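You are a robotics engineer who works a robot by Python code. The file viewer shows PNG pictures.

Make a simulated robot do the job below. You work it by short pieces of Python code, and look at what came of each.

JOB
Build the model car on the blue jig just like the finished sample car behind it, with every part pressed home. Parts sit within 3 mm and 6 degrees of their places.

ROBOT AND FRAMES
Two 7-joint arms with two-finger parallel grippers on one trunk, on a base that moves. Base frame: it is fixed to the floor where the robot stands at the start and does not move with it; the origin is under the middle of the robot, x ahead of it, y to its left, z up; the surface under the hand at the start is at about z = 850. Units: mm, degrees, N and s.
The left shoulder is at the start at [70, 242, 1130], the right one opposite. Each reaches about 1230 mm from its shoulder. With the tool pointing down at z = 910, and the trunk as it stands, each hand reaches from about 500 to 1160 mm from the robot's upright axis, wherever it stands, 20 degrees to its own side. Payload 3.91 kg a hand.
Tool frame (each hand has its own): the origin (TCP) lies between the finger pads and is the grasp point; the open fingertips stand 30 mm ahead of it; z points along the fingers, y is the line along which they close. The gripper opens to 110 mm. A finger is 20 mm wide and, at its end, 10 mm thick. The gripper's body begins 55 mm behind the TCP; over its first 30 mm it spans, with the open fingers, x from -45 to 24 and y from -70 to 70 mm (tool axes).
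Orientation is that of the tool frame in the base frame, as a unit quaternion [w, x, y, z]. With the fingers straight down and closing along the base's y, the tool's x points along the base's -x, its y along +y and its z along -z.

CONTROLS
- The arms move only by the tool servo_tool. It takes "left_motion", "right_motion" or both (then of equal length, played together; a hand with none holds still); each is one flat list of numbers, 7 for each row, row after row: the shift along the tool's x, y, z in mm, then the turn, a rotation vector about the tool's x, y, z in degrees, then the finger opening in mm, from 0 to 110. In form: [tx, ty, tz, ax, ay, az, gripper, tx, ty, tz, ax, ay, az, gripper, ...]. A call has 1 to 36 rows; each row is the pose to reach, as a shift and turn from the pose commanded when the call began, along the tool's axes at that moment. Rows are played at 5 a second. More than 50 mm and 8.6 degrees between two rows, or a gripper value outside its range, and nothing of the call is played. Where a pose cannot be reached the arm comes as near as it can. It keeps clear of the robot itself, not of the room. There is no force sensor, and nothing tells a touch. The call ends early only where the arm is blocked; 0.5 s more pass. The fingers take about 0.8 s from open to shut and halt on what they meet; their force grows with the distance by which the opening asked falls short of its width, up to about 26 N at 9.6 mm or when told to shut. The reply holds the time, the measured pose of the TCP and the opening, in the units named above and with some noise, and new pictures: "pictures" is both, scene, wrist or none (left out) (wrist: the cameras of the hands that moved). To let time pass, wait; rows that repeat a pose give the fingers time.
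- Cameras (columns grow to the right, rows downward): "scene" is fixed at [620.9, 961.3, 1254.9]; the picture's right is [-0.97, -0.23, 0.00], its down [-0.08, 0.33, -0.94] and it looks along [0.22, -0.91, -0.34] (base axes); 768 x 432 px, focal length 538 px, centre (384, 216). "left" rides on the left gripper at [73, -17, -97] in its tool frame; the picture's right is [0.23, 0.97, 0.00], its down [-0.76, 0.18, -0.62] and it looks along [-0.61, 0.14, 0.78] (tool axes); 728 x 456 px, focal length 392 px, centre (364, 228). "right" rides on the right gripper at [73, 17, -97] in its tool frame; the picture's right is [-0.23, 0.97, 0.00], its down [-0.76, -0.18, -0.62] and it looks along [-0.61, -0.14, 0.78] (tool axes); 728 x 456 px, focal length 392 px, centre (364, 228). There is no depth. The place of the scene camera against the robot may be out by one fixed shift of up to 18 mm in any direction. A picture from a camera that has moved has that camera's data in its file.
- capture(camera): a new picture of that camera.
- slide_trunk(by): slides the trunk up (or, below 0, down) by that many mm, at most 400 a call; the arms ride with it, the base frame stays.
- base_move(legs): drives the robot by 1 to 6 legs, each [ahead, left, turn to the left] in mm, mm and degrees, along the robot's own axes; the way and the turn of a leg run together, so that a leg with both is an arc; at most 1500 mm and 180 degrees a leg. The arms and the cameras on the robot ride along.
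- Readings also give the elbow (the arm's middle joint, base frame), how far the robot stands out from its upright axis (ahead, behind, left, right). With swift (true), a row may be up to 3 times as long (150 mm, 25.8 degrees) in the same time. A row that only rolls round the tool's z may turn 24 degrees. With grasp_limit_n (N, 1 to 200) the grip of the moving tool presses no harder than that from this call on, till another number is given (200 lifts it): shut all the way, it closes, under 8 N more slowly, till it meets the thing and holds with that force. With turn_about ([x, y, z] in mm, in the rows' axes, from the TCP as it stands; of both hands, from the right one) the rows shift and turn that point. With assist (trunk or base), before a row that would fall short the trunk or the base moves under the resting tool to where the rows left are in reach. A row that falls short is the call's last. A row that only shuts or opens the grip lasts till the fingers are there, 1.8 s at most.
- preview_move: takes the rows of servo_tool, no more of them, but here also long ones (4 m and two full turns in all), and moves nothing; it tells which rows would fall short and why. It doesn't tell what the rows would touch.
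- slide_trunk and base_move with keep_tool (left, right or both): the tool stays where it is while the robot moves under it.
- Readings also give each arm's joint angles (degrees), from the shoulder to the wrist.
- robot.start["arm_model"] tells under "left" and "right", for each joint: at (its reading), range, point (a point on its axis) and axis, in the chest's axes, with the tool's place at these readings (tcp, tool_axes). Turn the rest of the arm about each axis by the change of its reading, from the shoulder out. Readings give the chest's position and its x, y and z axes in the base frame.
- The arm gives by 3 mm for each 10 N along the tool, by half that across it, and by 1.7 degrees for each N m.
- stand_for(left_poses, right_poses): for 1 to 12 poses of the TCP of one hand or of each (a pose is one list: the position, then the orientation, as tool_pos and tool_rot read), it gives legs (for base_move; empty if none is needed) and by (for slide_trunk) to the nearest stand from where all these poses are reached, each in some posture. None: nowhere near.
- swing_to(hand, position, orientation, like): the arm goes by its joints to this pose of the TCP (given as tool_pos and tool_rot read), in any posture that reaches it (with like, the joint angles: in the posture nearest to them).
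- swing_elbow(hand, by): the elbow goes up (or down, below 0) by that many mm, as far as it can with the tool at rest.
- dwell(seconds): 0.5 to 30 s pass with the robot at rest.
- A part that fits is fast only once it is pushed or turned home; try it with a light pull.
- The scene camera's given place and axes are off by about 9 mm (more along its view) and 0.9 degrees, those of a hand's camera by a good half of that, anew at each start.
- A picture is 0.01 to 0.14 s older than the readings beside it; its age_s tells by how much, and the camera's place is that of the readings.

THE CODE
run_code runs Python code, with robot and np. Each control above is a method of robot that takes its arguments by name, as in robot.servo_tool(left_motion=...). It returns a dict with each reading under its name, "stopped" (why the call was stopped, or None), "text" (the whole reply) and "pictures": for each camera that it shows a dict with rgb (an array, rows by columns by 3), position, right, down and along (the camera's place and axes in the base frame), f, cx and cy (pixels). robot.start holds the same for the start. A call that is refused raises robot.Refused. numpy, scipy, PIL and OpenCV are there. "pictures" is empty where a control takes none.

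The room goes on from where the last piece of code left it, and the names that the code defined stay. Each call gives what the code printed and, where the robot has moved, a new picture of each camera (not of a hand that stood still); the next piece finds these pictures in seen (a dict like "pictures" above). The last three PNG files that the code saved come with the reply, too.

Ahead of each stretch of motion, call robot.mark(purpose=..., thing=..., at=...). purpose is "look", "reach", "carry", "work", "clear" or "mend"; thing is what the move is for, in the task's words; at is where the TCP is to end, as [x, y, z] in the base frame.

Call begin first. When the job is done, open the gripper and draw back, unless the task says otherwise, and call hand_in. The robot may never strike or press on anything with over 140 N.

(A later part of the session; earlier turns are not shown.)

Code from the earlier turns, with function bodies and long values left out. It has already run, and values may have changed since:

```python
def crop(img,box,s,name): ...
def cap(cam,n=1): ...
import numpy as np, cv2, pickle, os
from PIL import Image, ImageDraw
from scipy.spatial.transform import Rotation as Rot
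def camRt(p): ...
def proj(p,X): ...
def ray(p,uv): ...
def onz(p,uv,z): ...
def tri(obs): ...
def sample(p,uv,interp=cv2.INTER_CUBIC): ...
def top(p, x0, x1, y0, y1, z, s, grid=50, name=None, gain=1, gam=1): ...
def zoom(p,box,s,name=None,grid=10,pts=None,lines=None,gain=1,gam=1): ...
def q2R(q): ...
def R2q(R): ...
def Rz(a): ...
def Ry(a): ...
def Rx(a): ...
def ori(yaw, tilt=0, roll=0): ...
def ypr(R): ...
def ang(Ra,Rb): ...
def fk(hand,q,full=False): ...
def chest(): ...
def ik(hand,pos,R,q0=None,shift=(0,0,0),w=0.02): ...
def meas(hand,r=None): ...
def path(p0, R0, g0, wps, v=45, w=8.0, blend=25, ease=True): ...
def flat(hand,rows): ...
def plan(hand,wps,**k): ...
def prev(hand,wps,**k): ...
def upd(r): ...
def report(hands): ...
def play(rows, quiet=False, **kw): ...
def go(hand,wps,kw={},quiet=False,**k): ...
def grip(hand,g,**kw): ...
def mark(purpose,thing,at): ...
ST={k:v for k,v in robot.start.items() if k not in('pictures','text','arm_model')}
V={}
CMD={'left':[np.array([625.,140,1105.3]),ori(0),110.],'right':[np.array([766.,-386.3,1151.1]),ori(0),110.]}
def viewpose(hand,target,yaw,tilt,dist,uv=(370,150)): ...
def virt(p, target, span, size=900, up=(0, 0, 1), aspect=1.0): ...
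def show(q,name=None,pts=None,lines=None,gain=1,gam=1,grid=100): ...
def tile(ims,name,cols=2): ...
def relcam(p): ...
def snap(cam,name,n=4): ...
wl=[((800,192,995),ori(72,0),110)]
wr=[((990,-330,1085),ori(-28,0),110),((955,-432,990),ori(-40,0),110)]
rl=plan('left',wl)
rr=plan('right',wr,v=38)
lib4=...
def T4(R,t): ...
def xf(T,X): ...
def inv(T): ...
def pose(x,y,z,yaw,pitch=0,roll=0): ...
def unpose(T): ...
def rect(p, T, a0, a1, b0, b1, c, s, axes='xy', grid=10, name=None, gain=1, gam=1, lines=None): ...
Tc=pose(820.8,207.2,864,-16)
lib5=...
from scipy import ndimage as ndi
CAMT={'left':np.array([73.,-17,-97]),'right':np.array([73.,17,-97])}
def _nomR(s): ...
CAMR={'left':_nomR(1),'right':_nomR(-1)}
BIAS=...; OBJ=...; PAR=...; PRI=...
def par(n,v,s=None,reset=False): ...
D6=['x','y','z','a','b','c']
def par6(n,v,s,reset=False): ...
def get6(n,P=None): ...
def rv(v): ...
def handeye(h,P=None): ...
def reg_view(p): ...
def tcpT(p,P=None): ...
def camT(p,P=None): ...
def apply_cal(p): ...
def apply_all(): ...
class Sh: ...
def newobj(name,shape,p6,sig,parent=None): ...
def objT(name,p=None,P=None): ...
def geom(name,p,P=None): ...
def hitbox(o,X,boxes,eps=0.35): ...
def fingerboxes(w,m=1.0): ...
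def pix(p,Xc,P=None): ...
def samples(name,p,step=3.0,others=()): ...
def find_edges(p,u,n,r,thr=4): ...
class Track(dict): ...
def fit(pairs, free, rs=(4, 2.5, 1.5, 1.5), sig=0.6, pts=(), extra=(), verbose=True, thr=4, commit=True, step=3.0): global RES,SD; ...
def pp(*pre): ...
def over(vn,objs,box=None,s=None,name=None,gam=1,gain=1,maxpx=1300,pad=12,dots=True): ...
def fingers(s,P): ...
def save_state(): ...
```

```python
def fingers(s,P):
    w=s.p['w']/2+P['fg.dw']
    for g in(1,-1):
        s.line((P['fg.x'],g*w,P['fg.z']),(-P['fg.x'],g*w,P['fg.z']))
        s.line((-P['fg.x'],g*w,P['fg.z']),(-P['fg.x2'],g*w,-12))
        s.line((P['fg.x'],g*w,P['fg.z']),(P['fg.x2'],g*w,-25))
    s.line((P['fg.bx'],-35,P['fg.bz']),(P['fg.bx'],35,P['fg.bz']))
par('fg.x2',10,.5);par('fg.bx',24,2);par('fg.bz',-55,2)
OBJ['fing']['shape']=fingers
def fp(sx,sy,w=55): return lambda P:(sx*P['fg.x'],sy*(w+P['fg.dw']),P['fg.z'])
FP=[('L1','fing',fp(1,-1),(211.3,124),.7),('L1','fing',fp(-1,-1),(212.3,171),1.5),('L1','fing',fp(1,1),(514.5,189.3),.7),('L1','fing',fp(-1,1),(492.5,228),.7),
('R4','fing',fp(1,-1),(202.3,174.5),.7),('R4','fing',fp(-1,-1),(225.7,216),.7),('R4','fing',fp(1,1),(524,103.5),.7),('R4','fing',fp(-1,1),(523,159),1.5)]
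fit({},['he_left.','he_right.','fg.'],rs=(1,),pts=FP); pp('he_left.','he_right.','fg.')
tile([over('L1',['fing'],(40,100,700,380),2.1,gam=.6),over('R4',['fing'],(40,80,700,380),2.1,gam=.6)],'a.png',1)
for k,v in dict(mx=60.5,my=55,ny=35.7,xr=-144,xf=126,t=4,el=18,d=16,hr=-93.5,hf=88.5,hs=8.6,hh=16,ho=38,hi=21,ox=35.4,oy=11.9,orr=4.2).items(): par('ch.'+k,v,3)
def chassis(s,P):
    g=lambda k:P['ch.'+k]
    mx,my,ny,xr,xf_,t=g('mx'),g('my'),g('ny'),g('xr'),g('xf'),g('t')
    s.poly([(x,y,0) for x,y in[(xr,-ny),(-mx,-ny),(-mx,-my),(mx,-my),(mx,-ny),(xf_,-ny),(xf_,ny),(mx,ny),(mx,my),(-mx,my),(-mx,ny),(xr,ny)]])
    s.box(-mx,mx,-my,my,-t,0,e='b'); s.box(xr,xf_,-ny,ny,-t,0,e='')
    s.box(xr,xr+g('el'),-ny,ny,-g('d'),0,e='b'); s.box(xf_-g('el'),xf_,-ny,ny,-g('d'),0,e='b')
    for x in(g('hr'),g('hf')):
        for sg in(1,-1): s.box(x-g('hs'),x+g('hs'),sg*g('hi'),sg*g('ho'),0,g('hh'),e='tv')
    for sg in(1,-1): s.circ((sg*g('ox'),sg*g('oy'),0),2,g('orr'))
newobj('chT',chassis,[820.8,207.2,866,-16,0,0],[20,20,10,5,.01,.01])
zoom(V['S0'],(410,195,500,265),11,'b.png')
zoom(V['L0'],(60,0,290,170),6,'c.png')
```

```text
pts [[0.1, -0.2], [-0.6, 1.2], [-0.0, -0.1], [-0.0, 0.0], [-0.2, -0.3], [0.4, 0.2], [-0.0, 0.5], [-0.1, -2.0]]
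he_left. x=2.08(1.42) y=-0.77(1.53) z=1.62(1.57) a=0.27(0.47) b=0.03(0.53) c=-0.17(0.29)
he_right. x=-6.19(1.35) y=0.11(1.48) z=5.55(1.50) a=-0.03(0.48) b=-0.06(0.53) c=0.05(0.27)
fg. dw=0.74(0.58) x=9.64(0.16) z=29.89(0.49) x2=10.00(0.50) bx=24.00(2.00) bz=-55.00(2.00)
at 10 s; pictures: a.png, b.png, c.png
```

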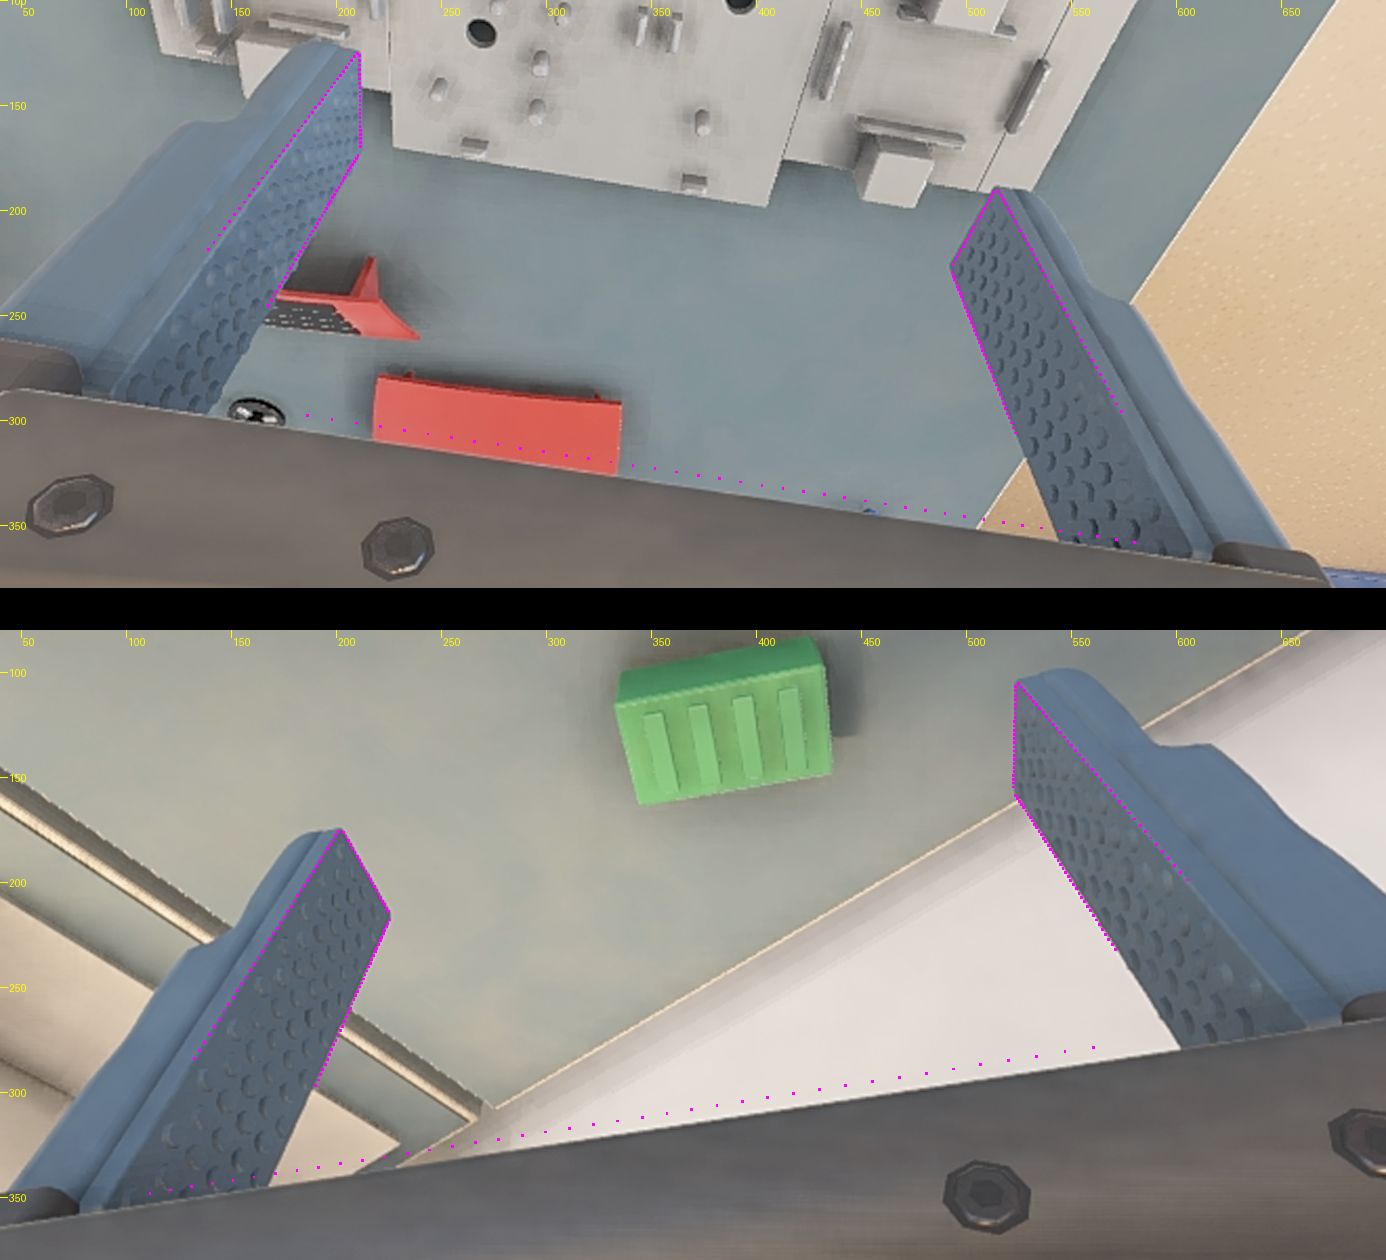

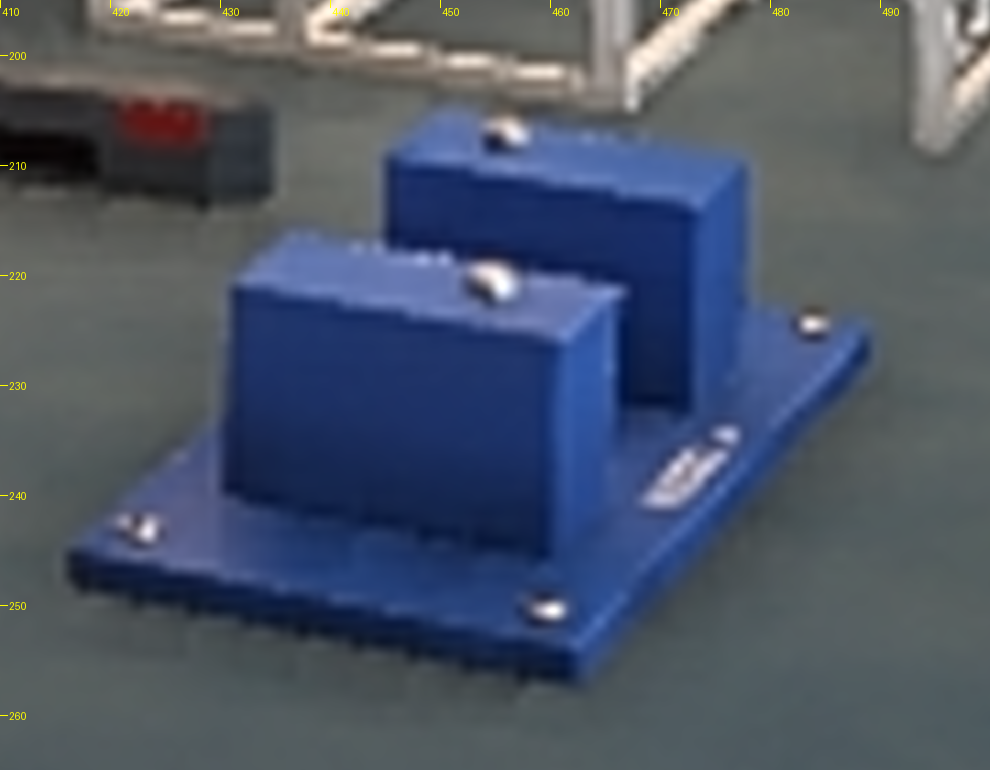

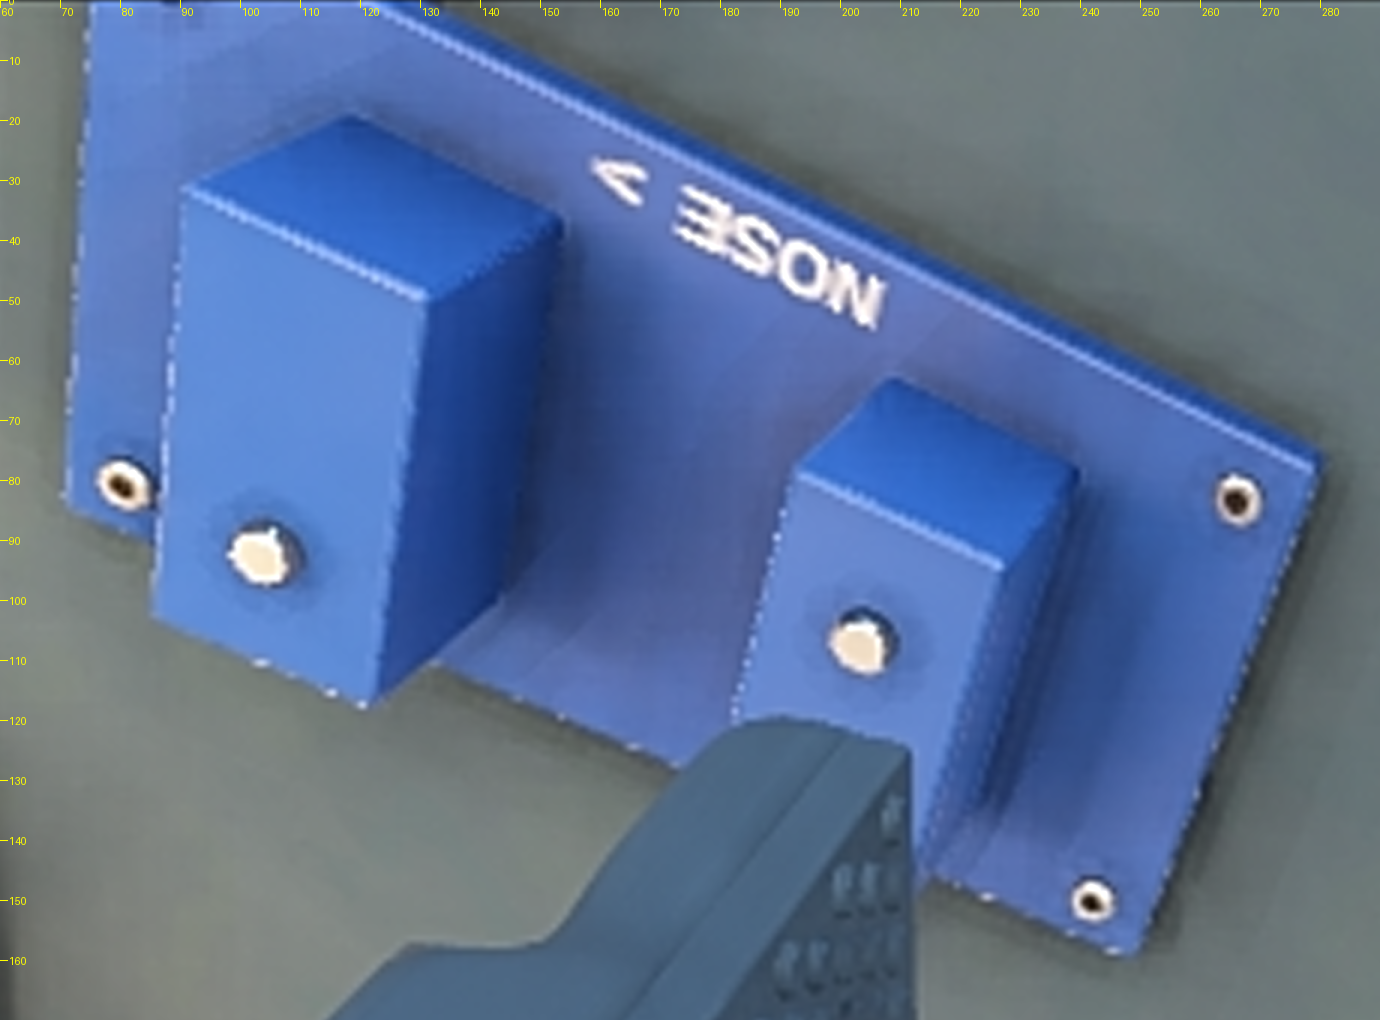

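```python
par('tz',850,4)
for k,v in dict(bx=81,by=45,h=48,t=6,x0=22,x1=48,y=28,sx=73,sy=37,pr=3.2,ph=4).items(): par('jg.'+k,v,4)
def jig(s,P):
    g=lambda k:P['jg.'+k]; h=g('h')
    s.box(-g('bx'),g('bx'),-g('by'),g('by'),-h,-h+g('t'),e='tv')
    for sg in(1,-1): s.box(sg*g('x0'),sg*g('x1'),-g('y'),g('y'),-h+g('t'),0)
newobj('jig',jig,[705,-15,898,-103,0,0],[20,20,10,5,.01,.01])
def J(a,b,c):
    def f(P):
        e={k[3:]:P[k] for k in P.keys() if k.startswith('jg.')}; e['bt']=e['t']-e['h']; return [eval(str(x),{},e) for x in(a,b,c)]
    return f
def C(a,b,c):
    def f(P):
        e={k[3:]:P[k] for k in P.keys() if k.startswith('ch.')}; return [eval(str(x),{},e) for x in(a,b,c)]
    return f
JP=[('L0','jig',J(*a),b,.8) for a,b in[(('-bx','-by','bt'),(279,78.5)),(('-bx','by','bt'),(249,159)),(('bx','by','bt'),(70.5,84)),(('x1','-y',0),(90.5,31.5)),(('x0','-y',0),(131,50)),(('x0','y',0),(121,118)),(('x1','y',0),(85,102.5)),(('-x0','-y',0),(193,78.5)),(('-x1','-y',0),(227,94.5)),(('x1','-y','bt'),(119,19)),(('x0','-y','bt'),(154,36))]]
JP+=[('S0','jig',J(*a),b,.6) for a,b in[(('-x1','y',0),(431,221)),(('-x1','-y',0),(460.5,226)),(('-x0','-y',0),(466.5,221.3)),(('-x0','y',0),(437,216)),(('x0','y',0),(445,209.5)),(('x0','-y',0),(473,213.8)),(('x1','-y',0),(478,209.5)),(('-bx','by','bt'),(416,245.3)),(('-bx','-by','bt'),(463,254)),(('bx','-by','bt'),(489.3,225.3)),(('-bx','-by','-h'),(463,257.2))]]
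CP=[('S0','chT',C(*a),b,.6) for a,b in[(('mx','my',0),(311.1,280.2)),(('-mx','my',0),(378.3,297.9)),(('-mx','-my',0),(411.7,268.1)),(('mx','-my',0),(348.9,253.7)),(('ox','oy',0),(340.4,272)),(('-ox','-oy',0),(385.7,275.9)),(('xr','ny',0),(436.1,305.3)),(('xr','-ny',0),(455.1,284.9)),(('xr','ny','-d'),(436.6,314.1)),(('xf','ny',0),(286.1,266))]]
CP+=[('L0','chT',C(*a),b,.6) for a,b in[(('-ox','-oy',0),(388,210.6)),(('ox','oy',0),(374.2,260.8)),(('-mx','-my',0),(363.6,175.6)),(('-mx','my',0),(453,218.8)),(('mx','my',0),(393.6,286)),(('mx','-my',0),(313.2,254.4))]]
CP+=[('L1','chT',C(*a),b,.6) for a,b in[(('-ox','-oy',0),(393,99.5)),(('ox','oy',0),(269.5,116)),(('-mx','-my',0),(457.5,29)),(('-mx','my',0),(405,198.5)),(('mx','my',0),(227,170)),(('xr','-ny',0),(584,95.3)),(('xf','ny',0),(116.5,125)),(('hr-hs','-ho','hh'),(525.7,86)),(('hr+hs','-hi','hh'),(484.5,111)),(('hr+hs','ho','hh'),(450.5,195)),(('hf-hs','-hi','hh'),(176,50.7)),(('hf+hs','-ho','hh'),(135.5,8))]]
ontab=[lambda P:np.array([P['chT.z']-P['ch.d']-P['tz'],P['jig.z']-P['jg.h']-P['tz']])/.2]
PAR['fg.bx']=23
FREE=['he_','fg.','v_L0.','v_L1.','ch.','chT.','jg.','jig.','tz']
fit({},FREE,rs=(1,1),pts=FP+JP+CP,extra=ontab)
fit({'L1':['fing'],'R4':['fing']},['fg.bx'],rs=(10,6),verbose=False)
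fit({'L1':['fing','chT'],'R4':['fing'],'L0':['chT','jig'],'S0':['chT','jig']},FREE,rs=(2.5,1.5,1.5),extra=ontab)
pp('he_left.','he_right.','he_scene.','fg.','v_L0.','v_L1.','ch.','chT.','jg.','jig.','tz')
over('L1',['chT'],name='a.png',maxpx=1500);over('S0',['chT','jig'],name='b.png',maxpx=1500);over('L0',['chT','jig'],name='c.png',maxpx=1500)
```

```text
pts [[0.1, 0.1], [-0.6, 1.4], [0.2, -0.3], [0.0, -0.3], [-0.2, -0.3], [0.4, 0.3], [-0.1, 0.4], [-0.1, -1.9], [0.7, -0.4], [-0.2, 0.5], [0.8, 0.4], [0.1, -0.3], [-0.3, -0.2], [0.3, -0.6], [0.2, -0.1], [-0.9, -0.1], [-0.1, 0.1], [-0.5, 0.1], [-0.1, 0.2], [0.1, -0.2], [0.5, -0.1], [-0.5, -0.1], [-0.4, 0.2], [0.2, -0.3], [0.7, -0.0], [0.1, 0.1], [0.3, -0.0], [-0.7, 0.3], [-0.0, -0.3], [-0.8, 0.3], [0.2, -0.5], [0.4, -0.2], [0.1, 0.4], [0.2, 0.3], [-0.4, 0.3], [-0.1, -0.1], [0.5, 0.0], [0.1, -0.0], [-0.3, -0.1], [-0.2, 0.2], [-0.3, 0.2], [-0.2, 0.1], [0.0, 0.3], [-0.0, -0.2], [0.2, -0.1], [0.0, -0.0], [-0.7, -0.1], [-0.8, -0.1], [0.6, 0.1], [0.1, 0.1], [0.8, 0.2], [-0.1, -0.1], [0.1, -0.0], [-0.1, 0.6], [-0.1, -0.5], [0.1, 0.1], [-0.1, 0.4], [0.2, -0.5]]
L1/fing 204/204 0.22 | L1/chT 433/437 0.15 | R4/fing 209/210 0.14 | L0/chT 302/305 0.13 | L0/jig 307/307 0.20 | S0/chT 193/194 0.12 | S0/jig 112/113 0.18
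he_left. x=2.99(0.66) y=-1.25(0.31) z=1.85(1.06) a=0.00(0.07) b=-0.43(0.08) c=-0.07(0.10)
he_right. x=-6.50(0.57) y=0.95(0.37) z=5.98(1.06) a=0.23(0.09) b=-0.13(0.11) c=0.28(0.11)
he_scene. x=-12.10(2.29) y=-10.22(3.04) z=-0.64(2.31) a=0.55(0.11) b=-0.22(0.09) c=-0.01(0.15)
fg. dw=0.55(0.45) x=9.81(0.10) z=29.92(0.48) x2=9.77(0.09) bx=23.87(1.47) bz=-56.02(1.22)
v_L0. x=-0.00(0.56) y=-0.06(0.51) z=-0.14(0.50) a=-0.05(0.08) b=0.12(0.09) c=0.03(0.09)
v_L1. x=0.03(0.56) y=0.08(0.51) z=0.17(0.49) a=0.05(0.09) b=-0.07(0.08) c=-0.05(0.09)
ch. mx=61.14(0.23) my=55.63(0.21) ny=36.03(0.14) xr=-145.18(0.52) xf=127.12(0.49) t=2.62(0.28) el=17.26(0.85) d=14.27(0.39) hr=-94.46(0.35) hf=89.67(0.34) hs=8.81(0.05) hh=13.92(0.13) ho=37.92(0.15) hi=20.16(0.10) ox=35.66(0.18) oy=12.02(0.12) orr=4.09(0.09)
chT. x=822.03(0.65) y=204.35(0.68) z=863.82(1.17) a=-15.75(0.13) b=0.00(0.01) c=-0.00(0.01)
jg. bx=80.28(0.32) by=44.97(0.20) h=46.37(0.67) t=6.57(0.66) x0=21.76(0.11) x1=49.39(0.21) y=29.58(0.14) sx=73.00(4.00) sy=37.00(4.00) pr=3.20(4.00) ph=4.00(4.00)
jig. x=698.22(0.75) y=-12.58(0.92) z=895.90(1.21) a=-104.24(0.14) b=-0.00(0.01) c=0.00(0.01)
tz =849.54(1.26)
at 10 s; pictures: a.png, b.png, c.png
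```

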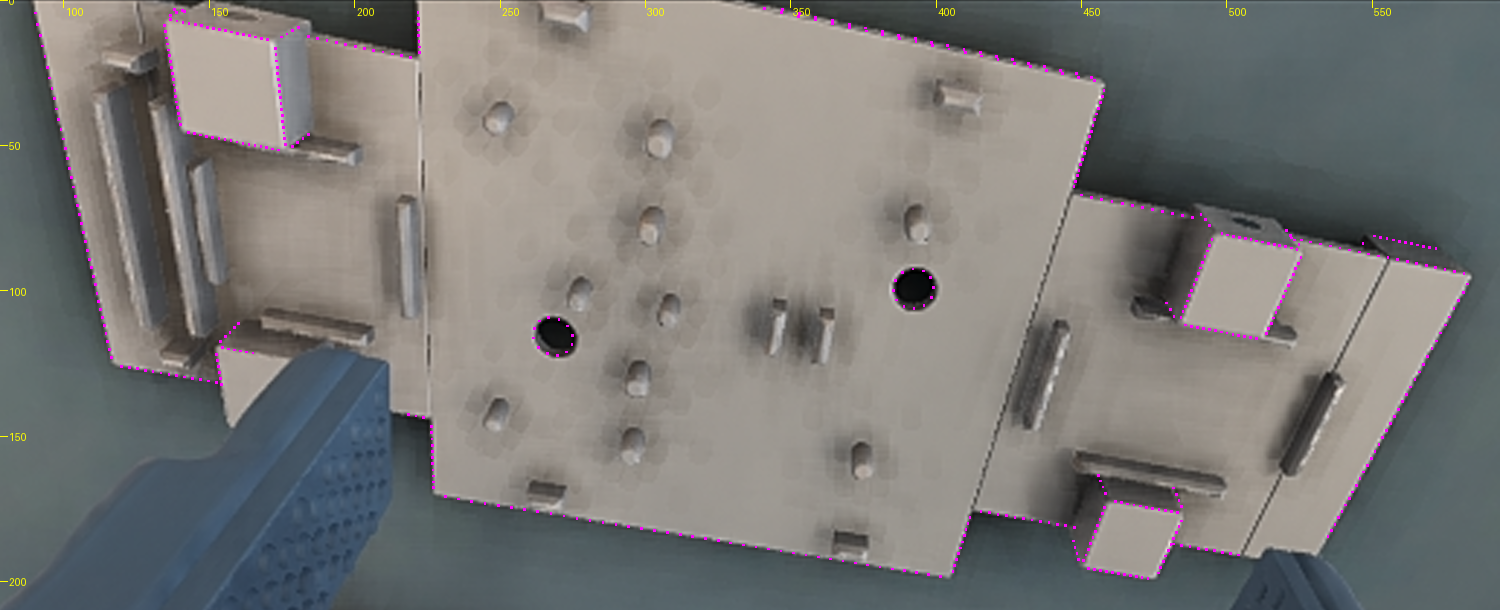

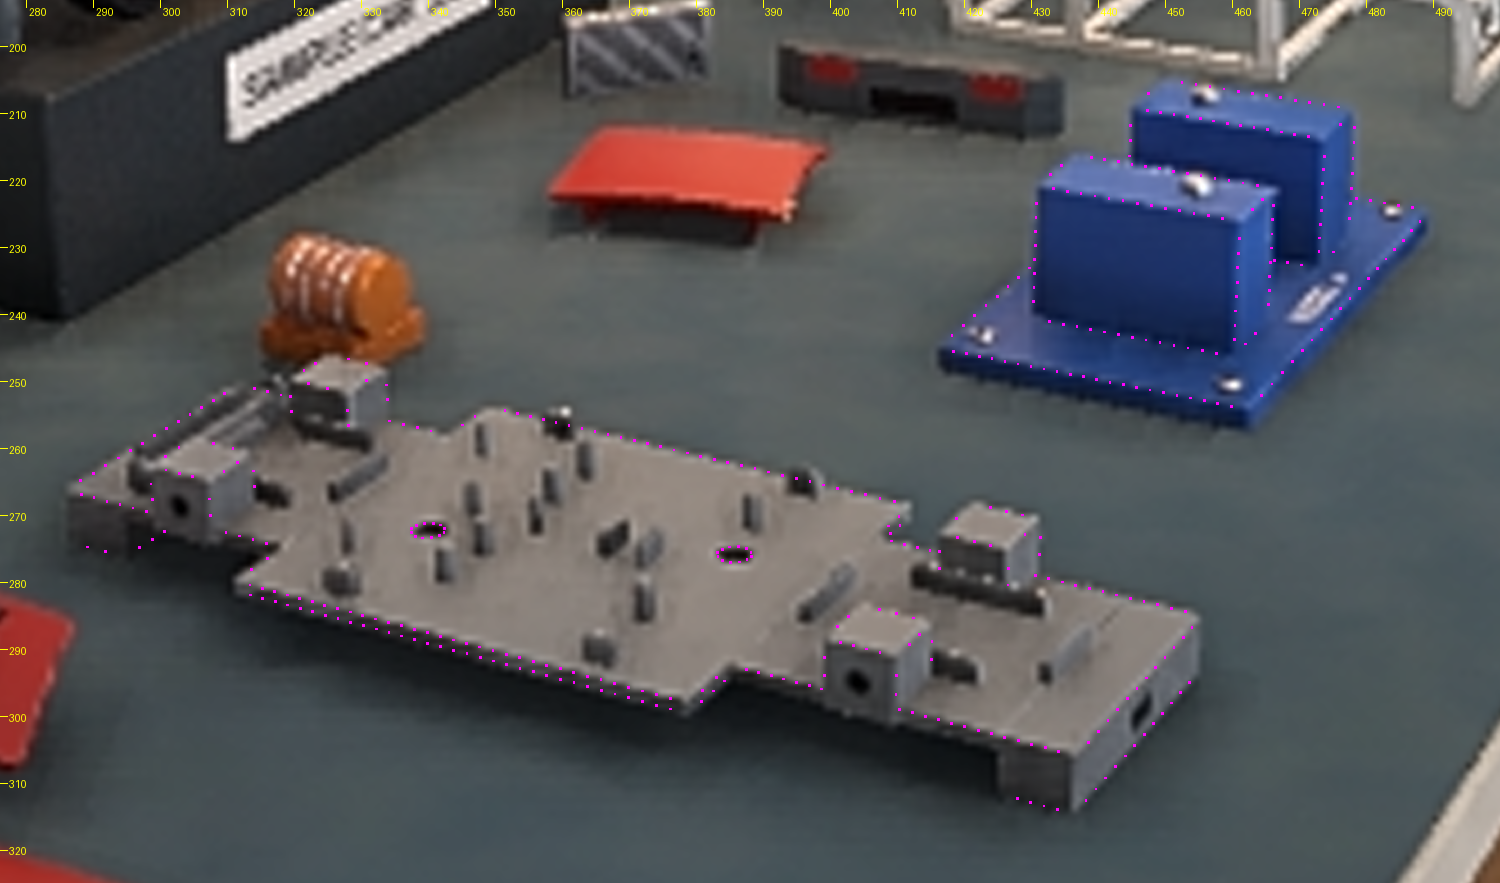

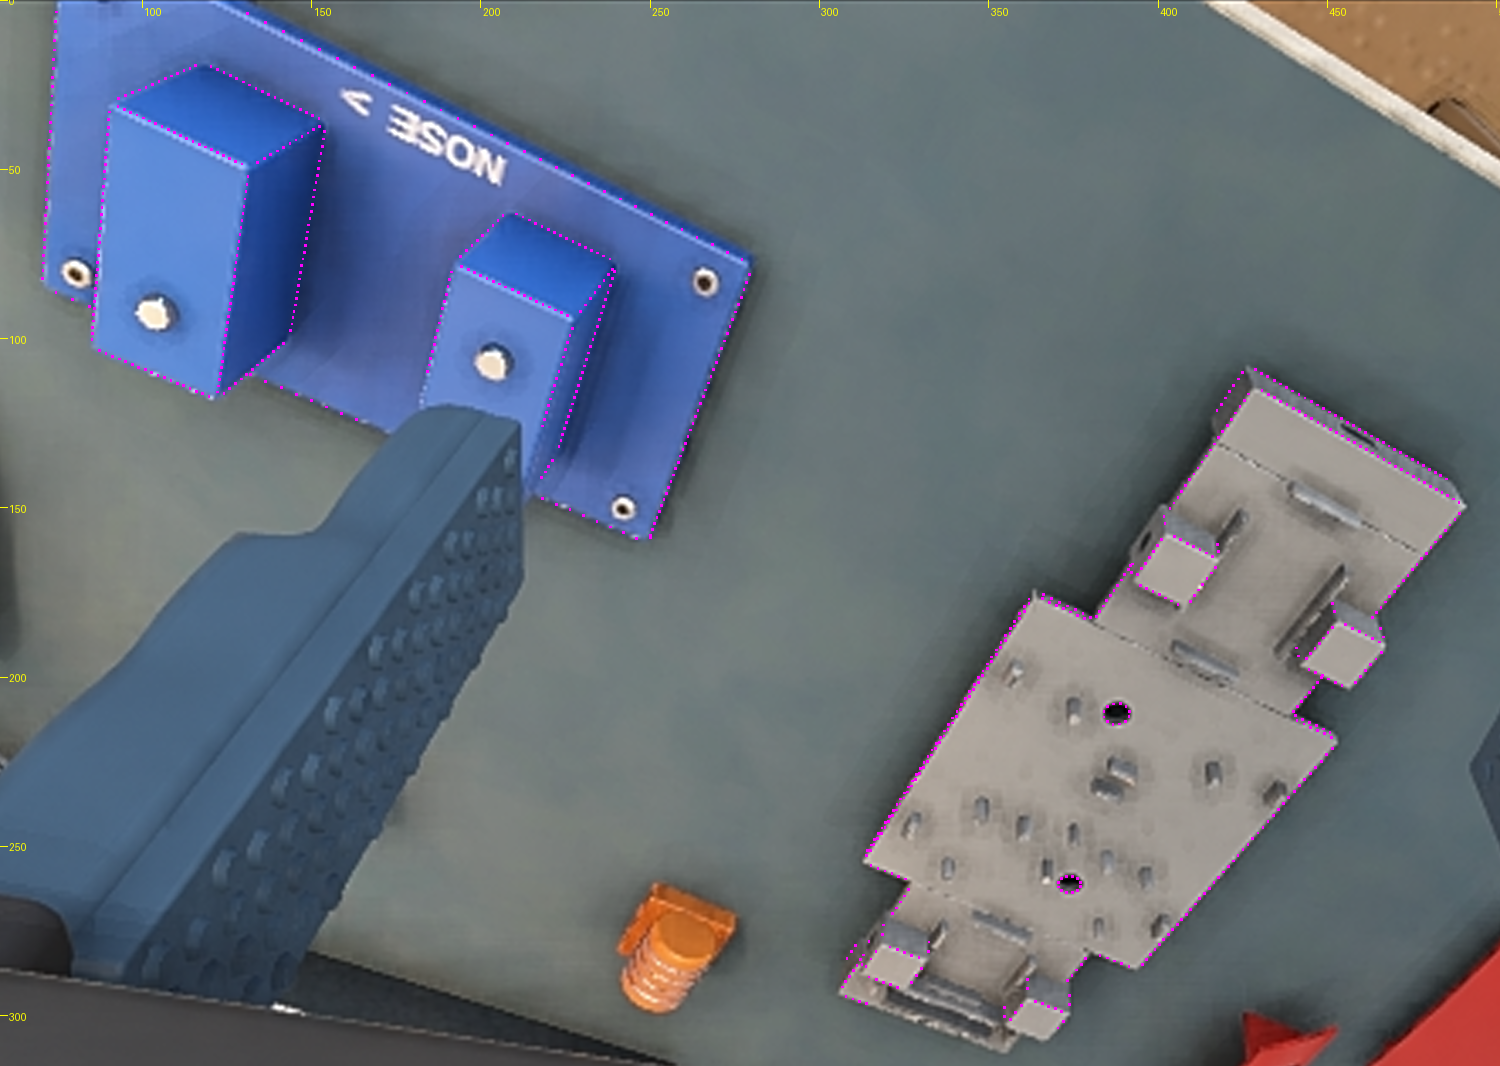

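```python
Tc=objT('chT'); g=xf(Tc,(PAR['ch.hr'],0,0)); yaw=PAR['chT.a']+180
w=[((g[0],g[1],935),ori(yaw),96)]
print(g,prev('left',w))
mark('reach','chassis',(g[0],g[1],884))
go('left',w)
p=snap('left','L2',5)
over('L2',['chT','fing'],box=(0,0,728,400),name='a.png',maxpx=1500)
```

```text
[731.11907474 229.99359361 863.81779386] (13, 'every row is in reach')
left at [731.5 231.9 935.7] ypr [164.37   0.37  -0.18] w 96.1 | meas-cmd [0.38 1.91 0.7 ] [0.27 0.31 0.12] q [84.9, 51.4, -83.5, 111.2, -92.4, 93.4, 43.8]
at 13 s; pictures: scene, left, a.png
```

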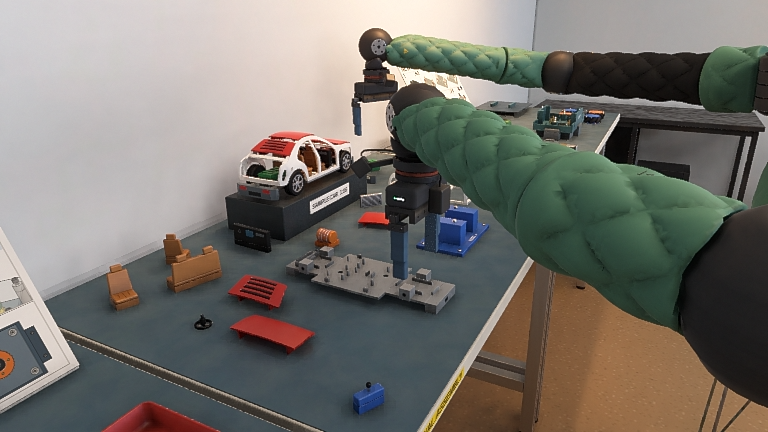

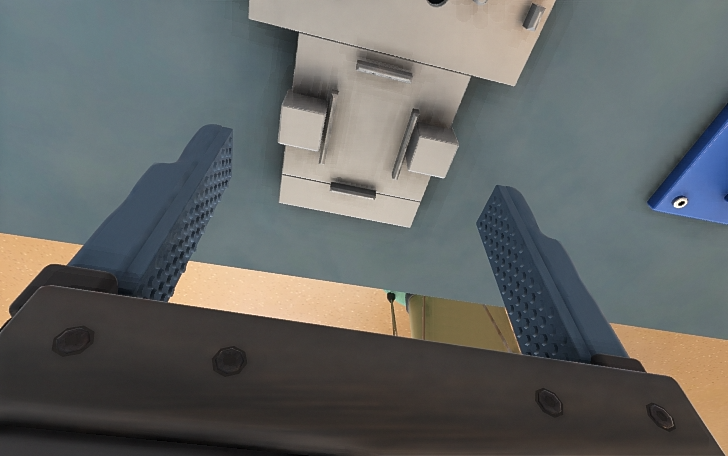

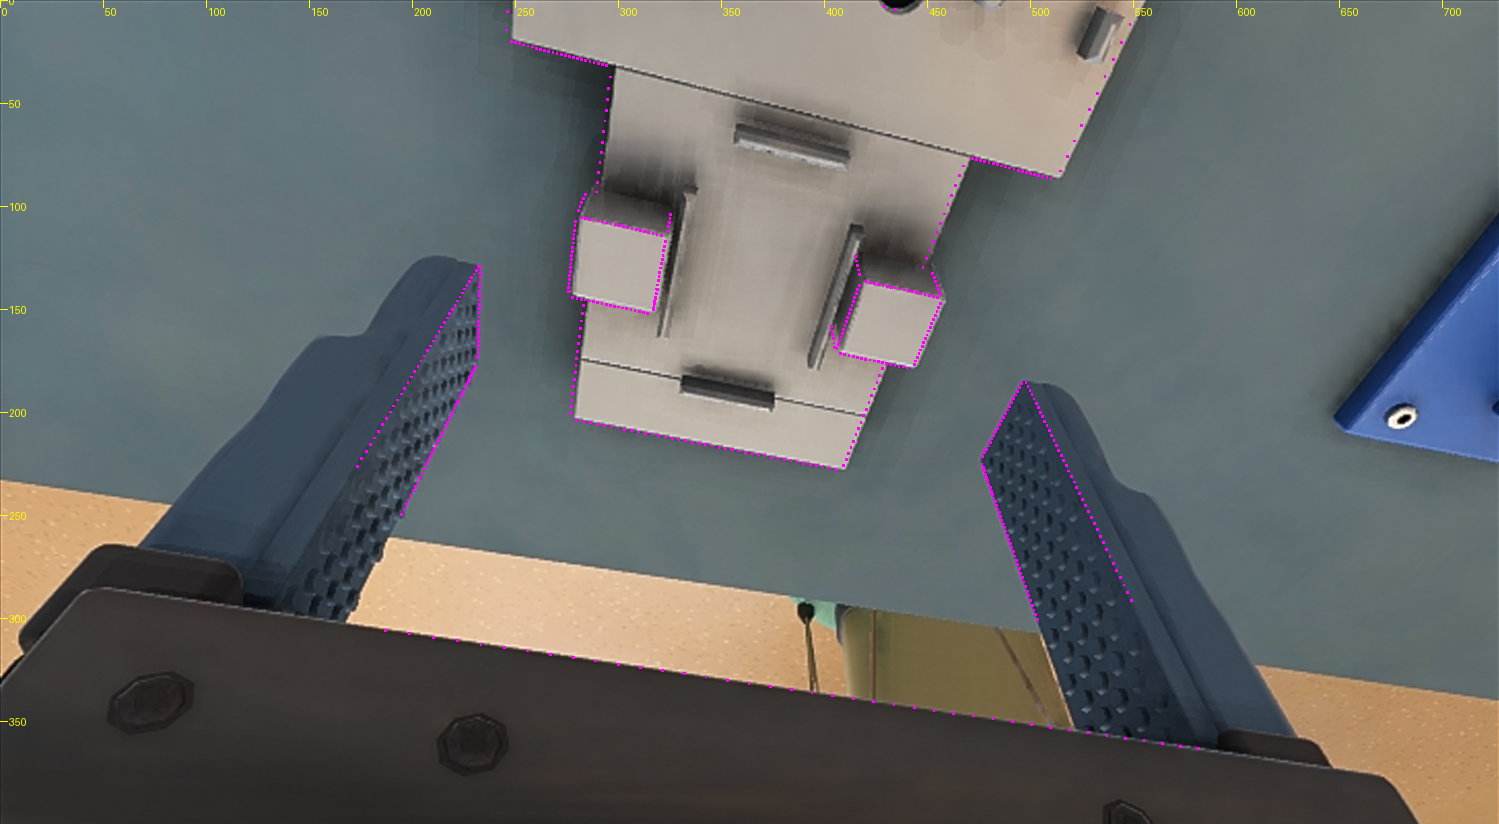

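```python
FREE=['he_','fg.','v_L0.','v_L1.','v_L2.','ch.','chT.','jg.','jig.','tz']
PAIRS={'L1':['fing','chT'],'L2':['fing','chT','jig'],'R4':['fing'],'L0':['chT','jig'],'S0':['chT','jig']}
fit(PAIRS,FREE,rs=(3,2,1.5,1.5),extra=ontab)
pp('he_left.','he_right.','he_scene.','fg.','v_L0.','v_L1.','v_L2.','ch.','chT.','jg.','jig.','tz')
def offs(vn):
    p=V[vn];T=tcpT(p); return T[:3,3]-p['cmd'][0],T[:3,:3]@p['cmd'][1].T
def tocmd(vn,T,k=1.0):
    dp,dR=offs(vn); dR=Rot.from_rotvec(Rot.from_matrix(dR).as_rotvec()*k).as_matrix()
    return T[:3,3]-dp*k,dR.T@T[:3,:3]
def poff(*vs):
    for vn in vs:
        dp,dR=offs(vn); print(vn,'true-cmd',np.round(dp,2),np.round(Rot.from_matrix(dR).as_rotvec(degrees=True),2))
poff('L0','L1','L2')
Tc=objT('chT'); g=xf(Tc,(PAR['ch.hr'],0,0)); yaw=PAR['chT.a']+180
p,R=tocmd('L2',T4(ori(yaw),(g[0],g[1],885)))
mark('reach','chassis',p)
go('left',[(p,R,90)],v=30)
snap('left','L3',4)
grip('left',0)
snap('left','L4',4); snap('scene','S2',4)
```

```text
L1/fing 202/203 0.21 | L1/chT 477/477 0.16 | L2/fing 200/200 0.20 | L2/chT 278/278 0.13 | L2/jig 37/39 0.08 | R4/fing 208/209 0.12 | L0/chT 318/321 0.10 | L0/jig 306/306 0.20 | S0/chT 135/135 0.08 | S0/jig 113/114 0.19
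he_left. x=2.75(0.33) y=-1.12(0.22) z=2.07(0.66) a=0.03(0.05) b=-0.38(0.07) c=-0.05(0.08)
he_right. x=-6.68(0.29) y=0.87(0.35) z=6.27(0.66) a=0.23(0.09) b=-0.13(0.10) c=0.27(0.11)
he_scene. x=-11.52(1.94) y=-10.32(2.29) z=-3.39(2.05) a=0.38(0.09) b=-0.18(0.08) c=-0.03(0.12)
fg. dw=0.40(0.20) x=9.74(0.06) z=29.90(0.48) x2=9.74(0.06) bx=23.84(1.44) bz=-55.85(1.17)
v_L0. x=0.14(0.53) y=-0.22(0.44) z=-0.17(0.47) a=-0.06(0.07) b=0.13(0.08) c=0.06(0.07)
v_L1. x=-0.04(0.42) y=-0.25(0.41) z=-0.01(0.38) a=0.08(0.09) b=-0.04(0.07) c=-0.05(0.07)
v_L2. x=-0.08(0.45) y=0.49(0.41) z=0.22(0.41) a=0.07(0.08) b=-0.04(0.09) c=-0.03(0.07)
ch. mx=61.10(0.18) my=55.70(0.16) ny=36.03(0.10) xr=-145.22(0.40) xf=126.93(0.38) t=0.09(0.09) el=17.98(0.65) d=14.14(0.38) hr=-94.48(0.27) hf=89.42(0.26) hs=8.76(0.04) hh=14.15(0.11) ho=37.90(0.11) hi=20.10(0.07) ox=35.40(3.00) oy=11.90(3.00) orr=4.20(3.00)
chT. x=821.97(0.46) y=203.93(0.44) z=863.44(0.83) a=-15.79(0.10) b=0.00(0.01) c=-0.00(0.01)
jg. bx=80.14(0.24) by=44.88(0.16) h=46.85(0.54) t=7.12(0.50) x0=21.72(0.09) x1=49.28(0.17) y=29.50(0.12) sx=73.00(4.00) sy=37.00(4.00) pr=3.20(4.00) ph=4.00(4.00)
jig. x=698.02(0.52) y=-12.58(0.66) z=896.15(0.83) a=-104.23(0.12) b=-0.00(0.01) c=0.00(0.01)
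tz =849.30(0.94)
L0 true-cmd [ 0.04 -0.74 -0.34] [-0.01  0.17  0.05]
L1 true-cmd [-0.54  0.28  0.3 ] [ 0.19 -0.02 -0.19]
L2 true-cmd [-0.33  0.92  0.61] [0.16 0.13 0.02]
left at [730.2 231.7 884.8] ypr [ 1.6437e+02 -1.3000e-01  1.0000e-01] w 90.2 | meas-cmd [-1.18  2.99  0.41] [0.03 0.03 0.18] q [81.4, 51.4, -84.7, 111.0, -96.1, 90.0, 43.6]
left at [730.1 231.3 884.6] ypr [1.6449e+02 1.0000e-01 1.3000e-01] w 75.9 | meas-cmd [-1.28  2.59  0.21] [0.07 0.26 0.29] q [81.4, 51.3, -84.7, 110.9, -96.0, 90.1, 43.7]
at 15 s; pictures: scene, left
```

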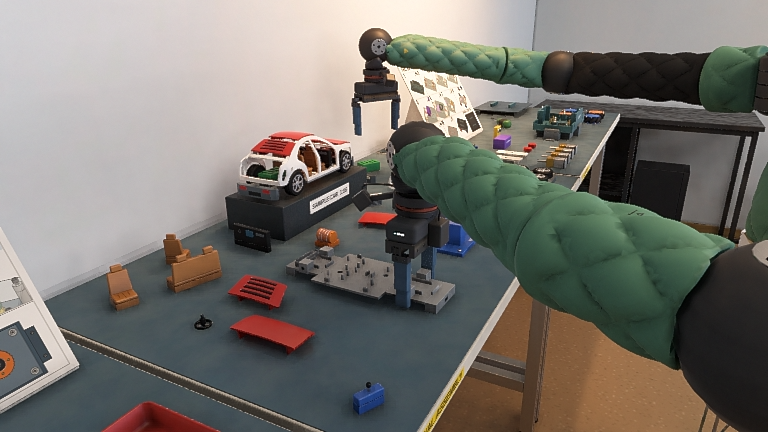

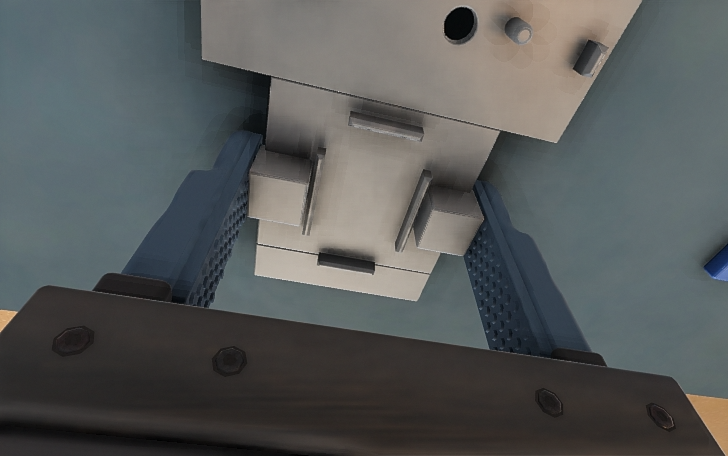

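```python
PAR['ch.t']=3; PRI['ch.t']=(3,.01)
def chassis(s,P):
    g=lambda k:P['ch.'+k]
    mx,my,ny,xr,xf_,t=g('mx'),g('my'),g('ny'),g('xr'),g('xf'),g('t')
    O=[(xr,-ny),(-mx,-ny),(-mx,-my),(mx,-my),(mx,-ny),(xf_,-ny),(xf_,ny),(mx,ny),(mx,my),(-mx,my),(-mx,ny),(xr,ny)]
    s.poly([(x,y,0) for x,y in O])
    s.box(-mx,mx,-my,my,-t,0,e=''); s.box(xr,xf_,-ny,ny,-t,0,e='')
    s.box(xr,xr+g('el'),-ny,ny,-g('d'),0,e='b' if s.p['cam']=='scene' else ''); s.box(xf_-g('el'),xf_,-ny,ny,-g('d'),0,e='')
    for x in(g('hr'),g('hf')):
        for sg in(1,-1): s.box(x-g('hs'),x+g('hs'),sg*g('hi'),sg*g('ho'),0,g('hh'),e='tv')
    for sg in(1,-1): s.circ((sg*g('ox'),sg*g('oy'),0),2,g('orr'),n=16)
OBJ['chT']['shape']=chassis
PAIRS['L3']=['fing','chT','jig']; FREE+=['v_L3.']
fit(PAIRS,FREE,rs=(4,2,1.5,1.5),extra=ontab)
pp('he_left.','fg.','ch.','chT.','jig.','tz'); poff('L0','L1','L2','L3')
for n in('L0','L1','L2','L3','L4'): print(n,'reading-true',np.round(V[n]['mean'][0]-tcpT(V[n])[:3,3],2))
Th=inv(tcpT(V['L3']))@objT('chT'); print(np.round(unpose(Th),2))
newobj('chH',chassis,unpose(Th),[5,5,5,3,3,3],'tool')
fit({'L4':['chH']},['chH.']); pp('chH.')
def carT(): return objT('jig')@pose(0,0,3,0)
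Tt=carT()@inv(objT('chH',V['L4']))@tcpT(V['L4']); print(Tt[:3,3],ypr(Tt[:3,:3]))
p0,R0_,_=CMD['left']; p,R=tocmd('L3',Tt)
w=[(p0+[0,0,70],R0_,0,25),(p+[0,0,36],R,0,30),(p+[0,0,12],R,0,20)]
print(prev('left',w,w=6))
mark('carry','chassis',p)
go('left',w,w=6,blend=20)
snap('left','L5',4); snap('scene','S3',4)
fit({'L5':['chH']},['chH.']); pp('chH.')
zoom(V['L5'],(420,0,500,60),12,'a.png',gam=.7)
```

```text
L1/fing 203/203 0.20 | L1/chT 415/417 0.18 | L2/fing 199/200 0.19 | L2/chT 253/253 0.12 | L2/jig 37/39 0.07 | R4/fing 209/210 0.12 | L0/chT 242/245 0.14 | L0/jig 306/306 0.20 | S0/chT 171/172 0.12 | S0/jig 114/115 0.18 | L3/fing 182/184 0.23 | L3/chT 326/327 0.21 | L3/jig 6/8 0.62
he_left. x=3.00(0.26) y=-1.14(0.19) z=1.84(0.60) a=0.03(0.04) b=-0.42(0.06) c=-0.05(0.07)
fg. dw=0.52(0.16) x=9.76(0.05) z=29.90(0.48) x2=9.74(0.05) bx=23.68(1.43) bz=-55.84(1.16)
ch. mx=61.01(0.16) my=55.61(0.14) ny=36.03(0.09) xr=-145.28(0.35) xf=126.92(0.34) t=3.00(0.01) el=18.00(3.00) d=14.64(0.59) hr=-94.61(0.23) hf=89.58(0.24) hs=8.52(0.03) hh=14.19(0.09) ho=37.90(0.10) hi=20.11(0.06) ox=35.64(0.12) oy=11.69(0.07) orr=3.97(0.04)
chT. x=821.83(0.39) y=203.79(0.37) z=863.56(0.73) a=-15.77(0.09) b=-0.00(0.01) c=-0.00(0.01)
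jig. x=697.98(0.46) y=-12.92(0.58) z=896.12(0.73) a=-104.21(0.11) b=-0.00(0.01) c=0.00(0.01)
tz =848.93(0.95)
L0 true-cmd [-0.09 -0.74 -0.43] [-0.05  0.18  0.04]
L1 true-cmd [-0.56  0.26  0.18] [ 0.14  0.03 -0.16]
L2 true-cmd [-0.43  0.72  0.45] [0.18 0.22 0.03]
L3 true-cmd [-0.22  1.03  0.22] [ 0.07 -0.07  0.03]
L0 reading-true [-0.11 -0.29  0.1 ]
L1 reading-true [-0.44  0.8   0.46]
L2 reading-true [-0.06  0.15  0.33]
L3 reading-true [-0.74  0.58 -0.55]
L4 reading-true [-0.48  0.68  0.04]
[  94.22    0.32   21.41   -0.     -0.22 -179.96]
L4/chH 285/286 0.20
chH. x=94.53(0.04) y=0.25(0.07) z=20.77(0.10) a=0.10(0.04) b=-0.15(0.05) c=-179.98(0.08)
[721.28370598  78.74537278 919.63316895] [ 7.58893706e+01 -1.55315977e-01  1.66390128e-02]
(20, 'every row is in reach')
left at [720.9  77.7 931.3] ypr [ 7.603e+01 -9.000e-02  7.000e-02] w 75.9 | meas-cmd [-0.6  -0.01 -0.11] [ 0.14 -0.04  0.17] q [85.3, 37.6, -84.4, 109.9, -93.1, 93.5, -31.8]
L5/chH 284/286 0.17
chH. x=94.58(0.04) y=0.35(0.07) z=20.96(0.10) a=0.09(0.04) b=-0.24(0.05) c=-179.97(0.08)
at 20 s; pictures: scene, left, a.png
```

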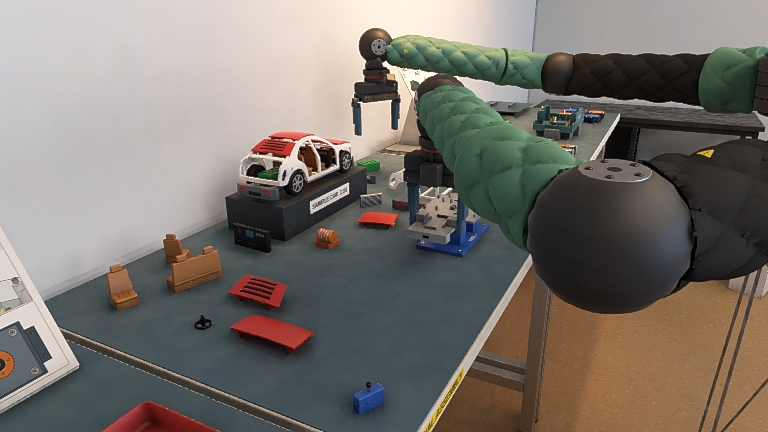

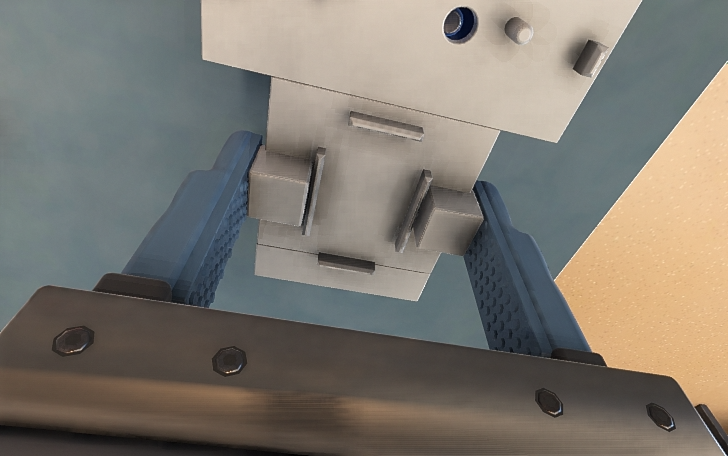

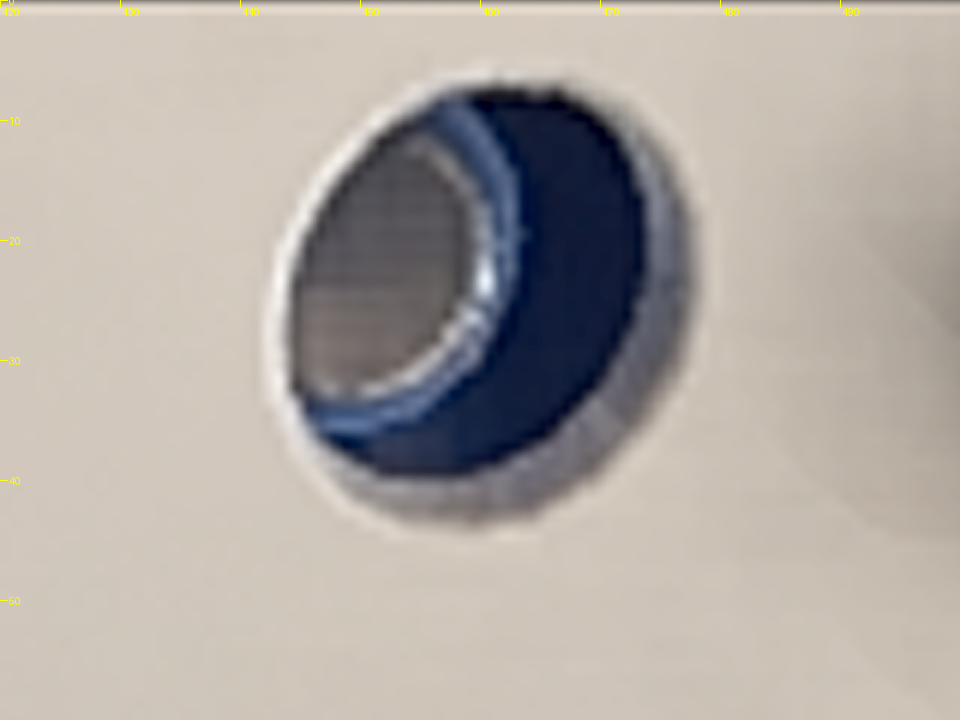

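```python
Tj=objT('jig')
for a,b in(((103.3,92.8),(455.8,206.5)),((203,107.3),(454.7,220))):
    X,e=tri([(V['L0'],a),(V['S0'],b)]); print(np.round(xf(inv(Tj),X),2),e)
p=V['L5']; Tc=objT('chH',p); print('chassis in jig frame',np.round(unpose(inv(Tj)@Tc),2))
I=[rect(p,Tc,-44,-28,-20,-4,z,40,grid=2,gam=.7) for z in(0,-3,-11,-12)]
tile(I,'a.png')
zoom(V['S3'],(395,170,505,270),10,'b.png')
```

```text
[35.57 12.23  3.76] [[-0.0, 0.2], [0.1, 0.0]]
[-35.38 -11.91   3.76] [[-0.0, 0.1], [0.1, 0.0]]
chassis in jig frame [ 1.48  0.11 14.57  0.05  0.05 -0.02]
at 20 s; pictures: a.png, b.png
```

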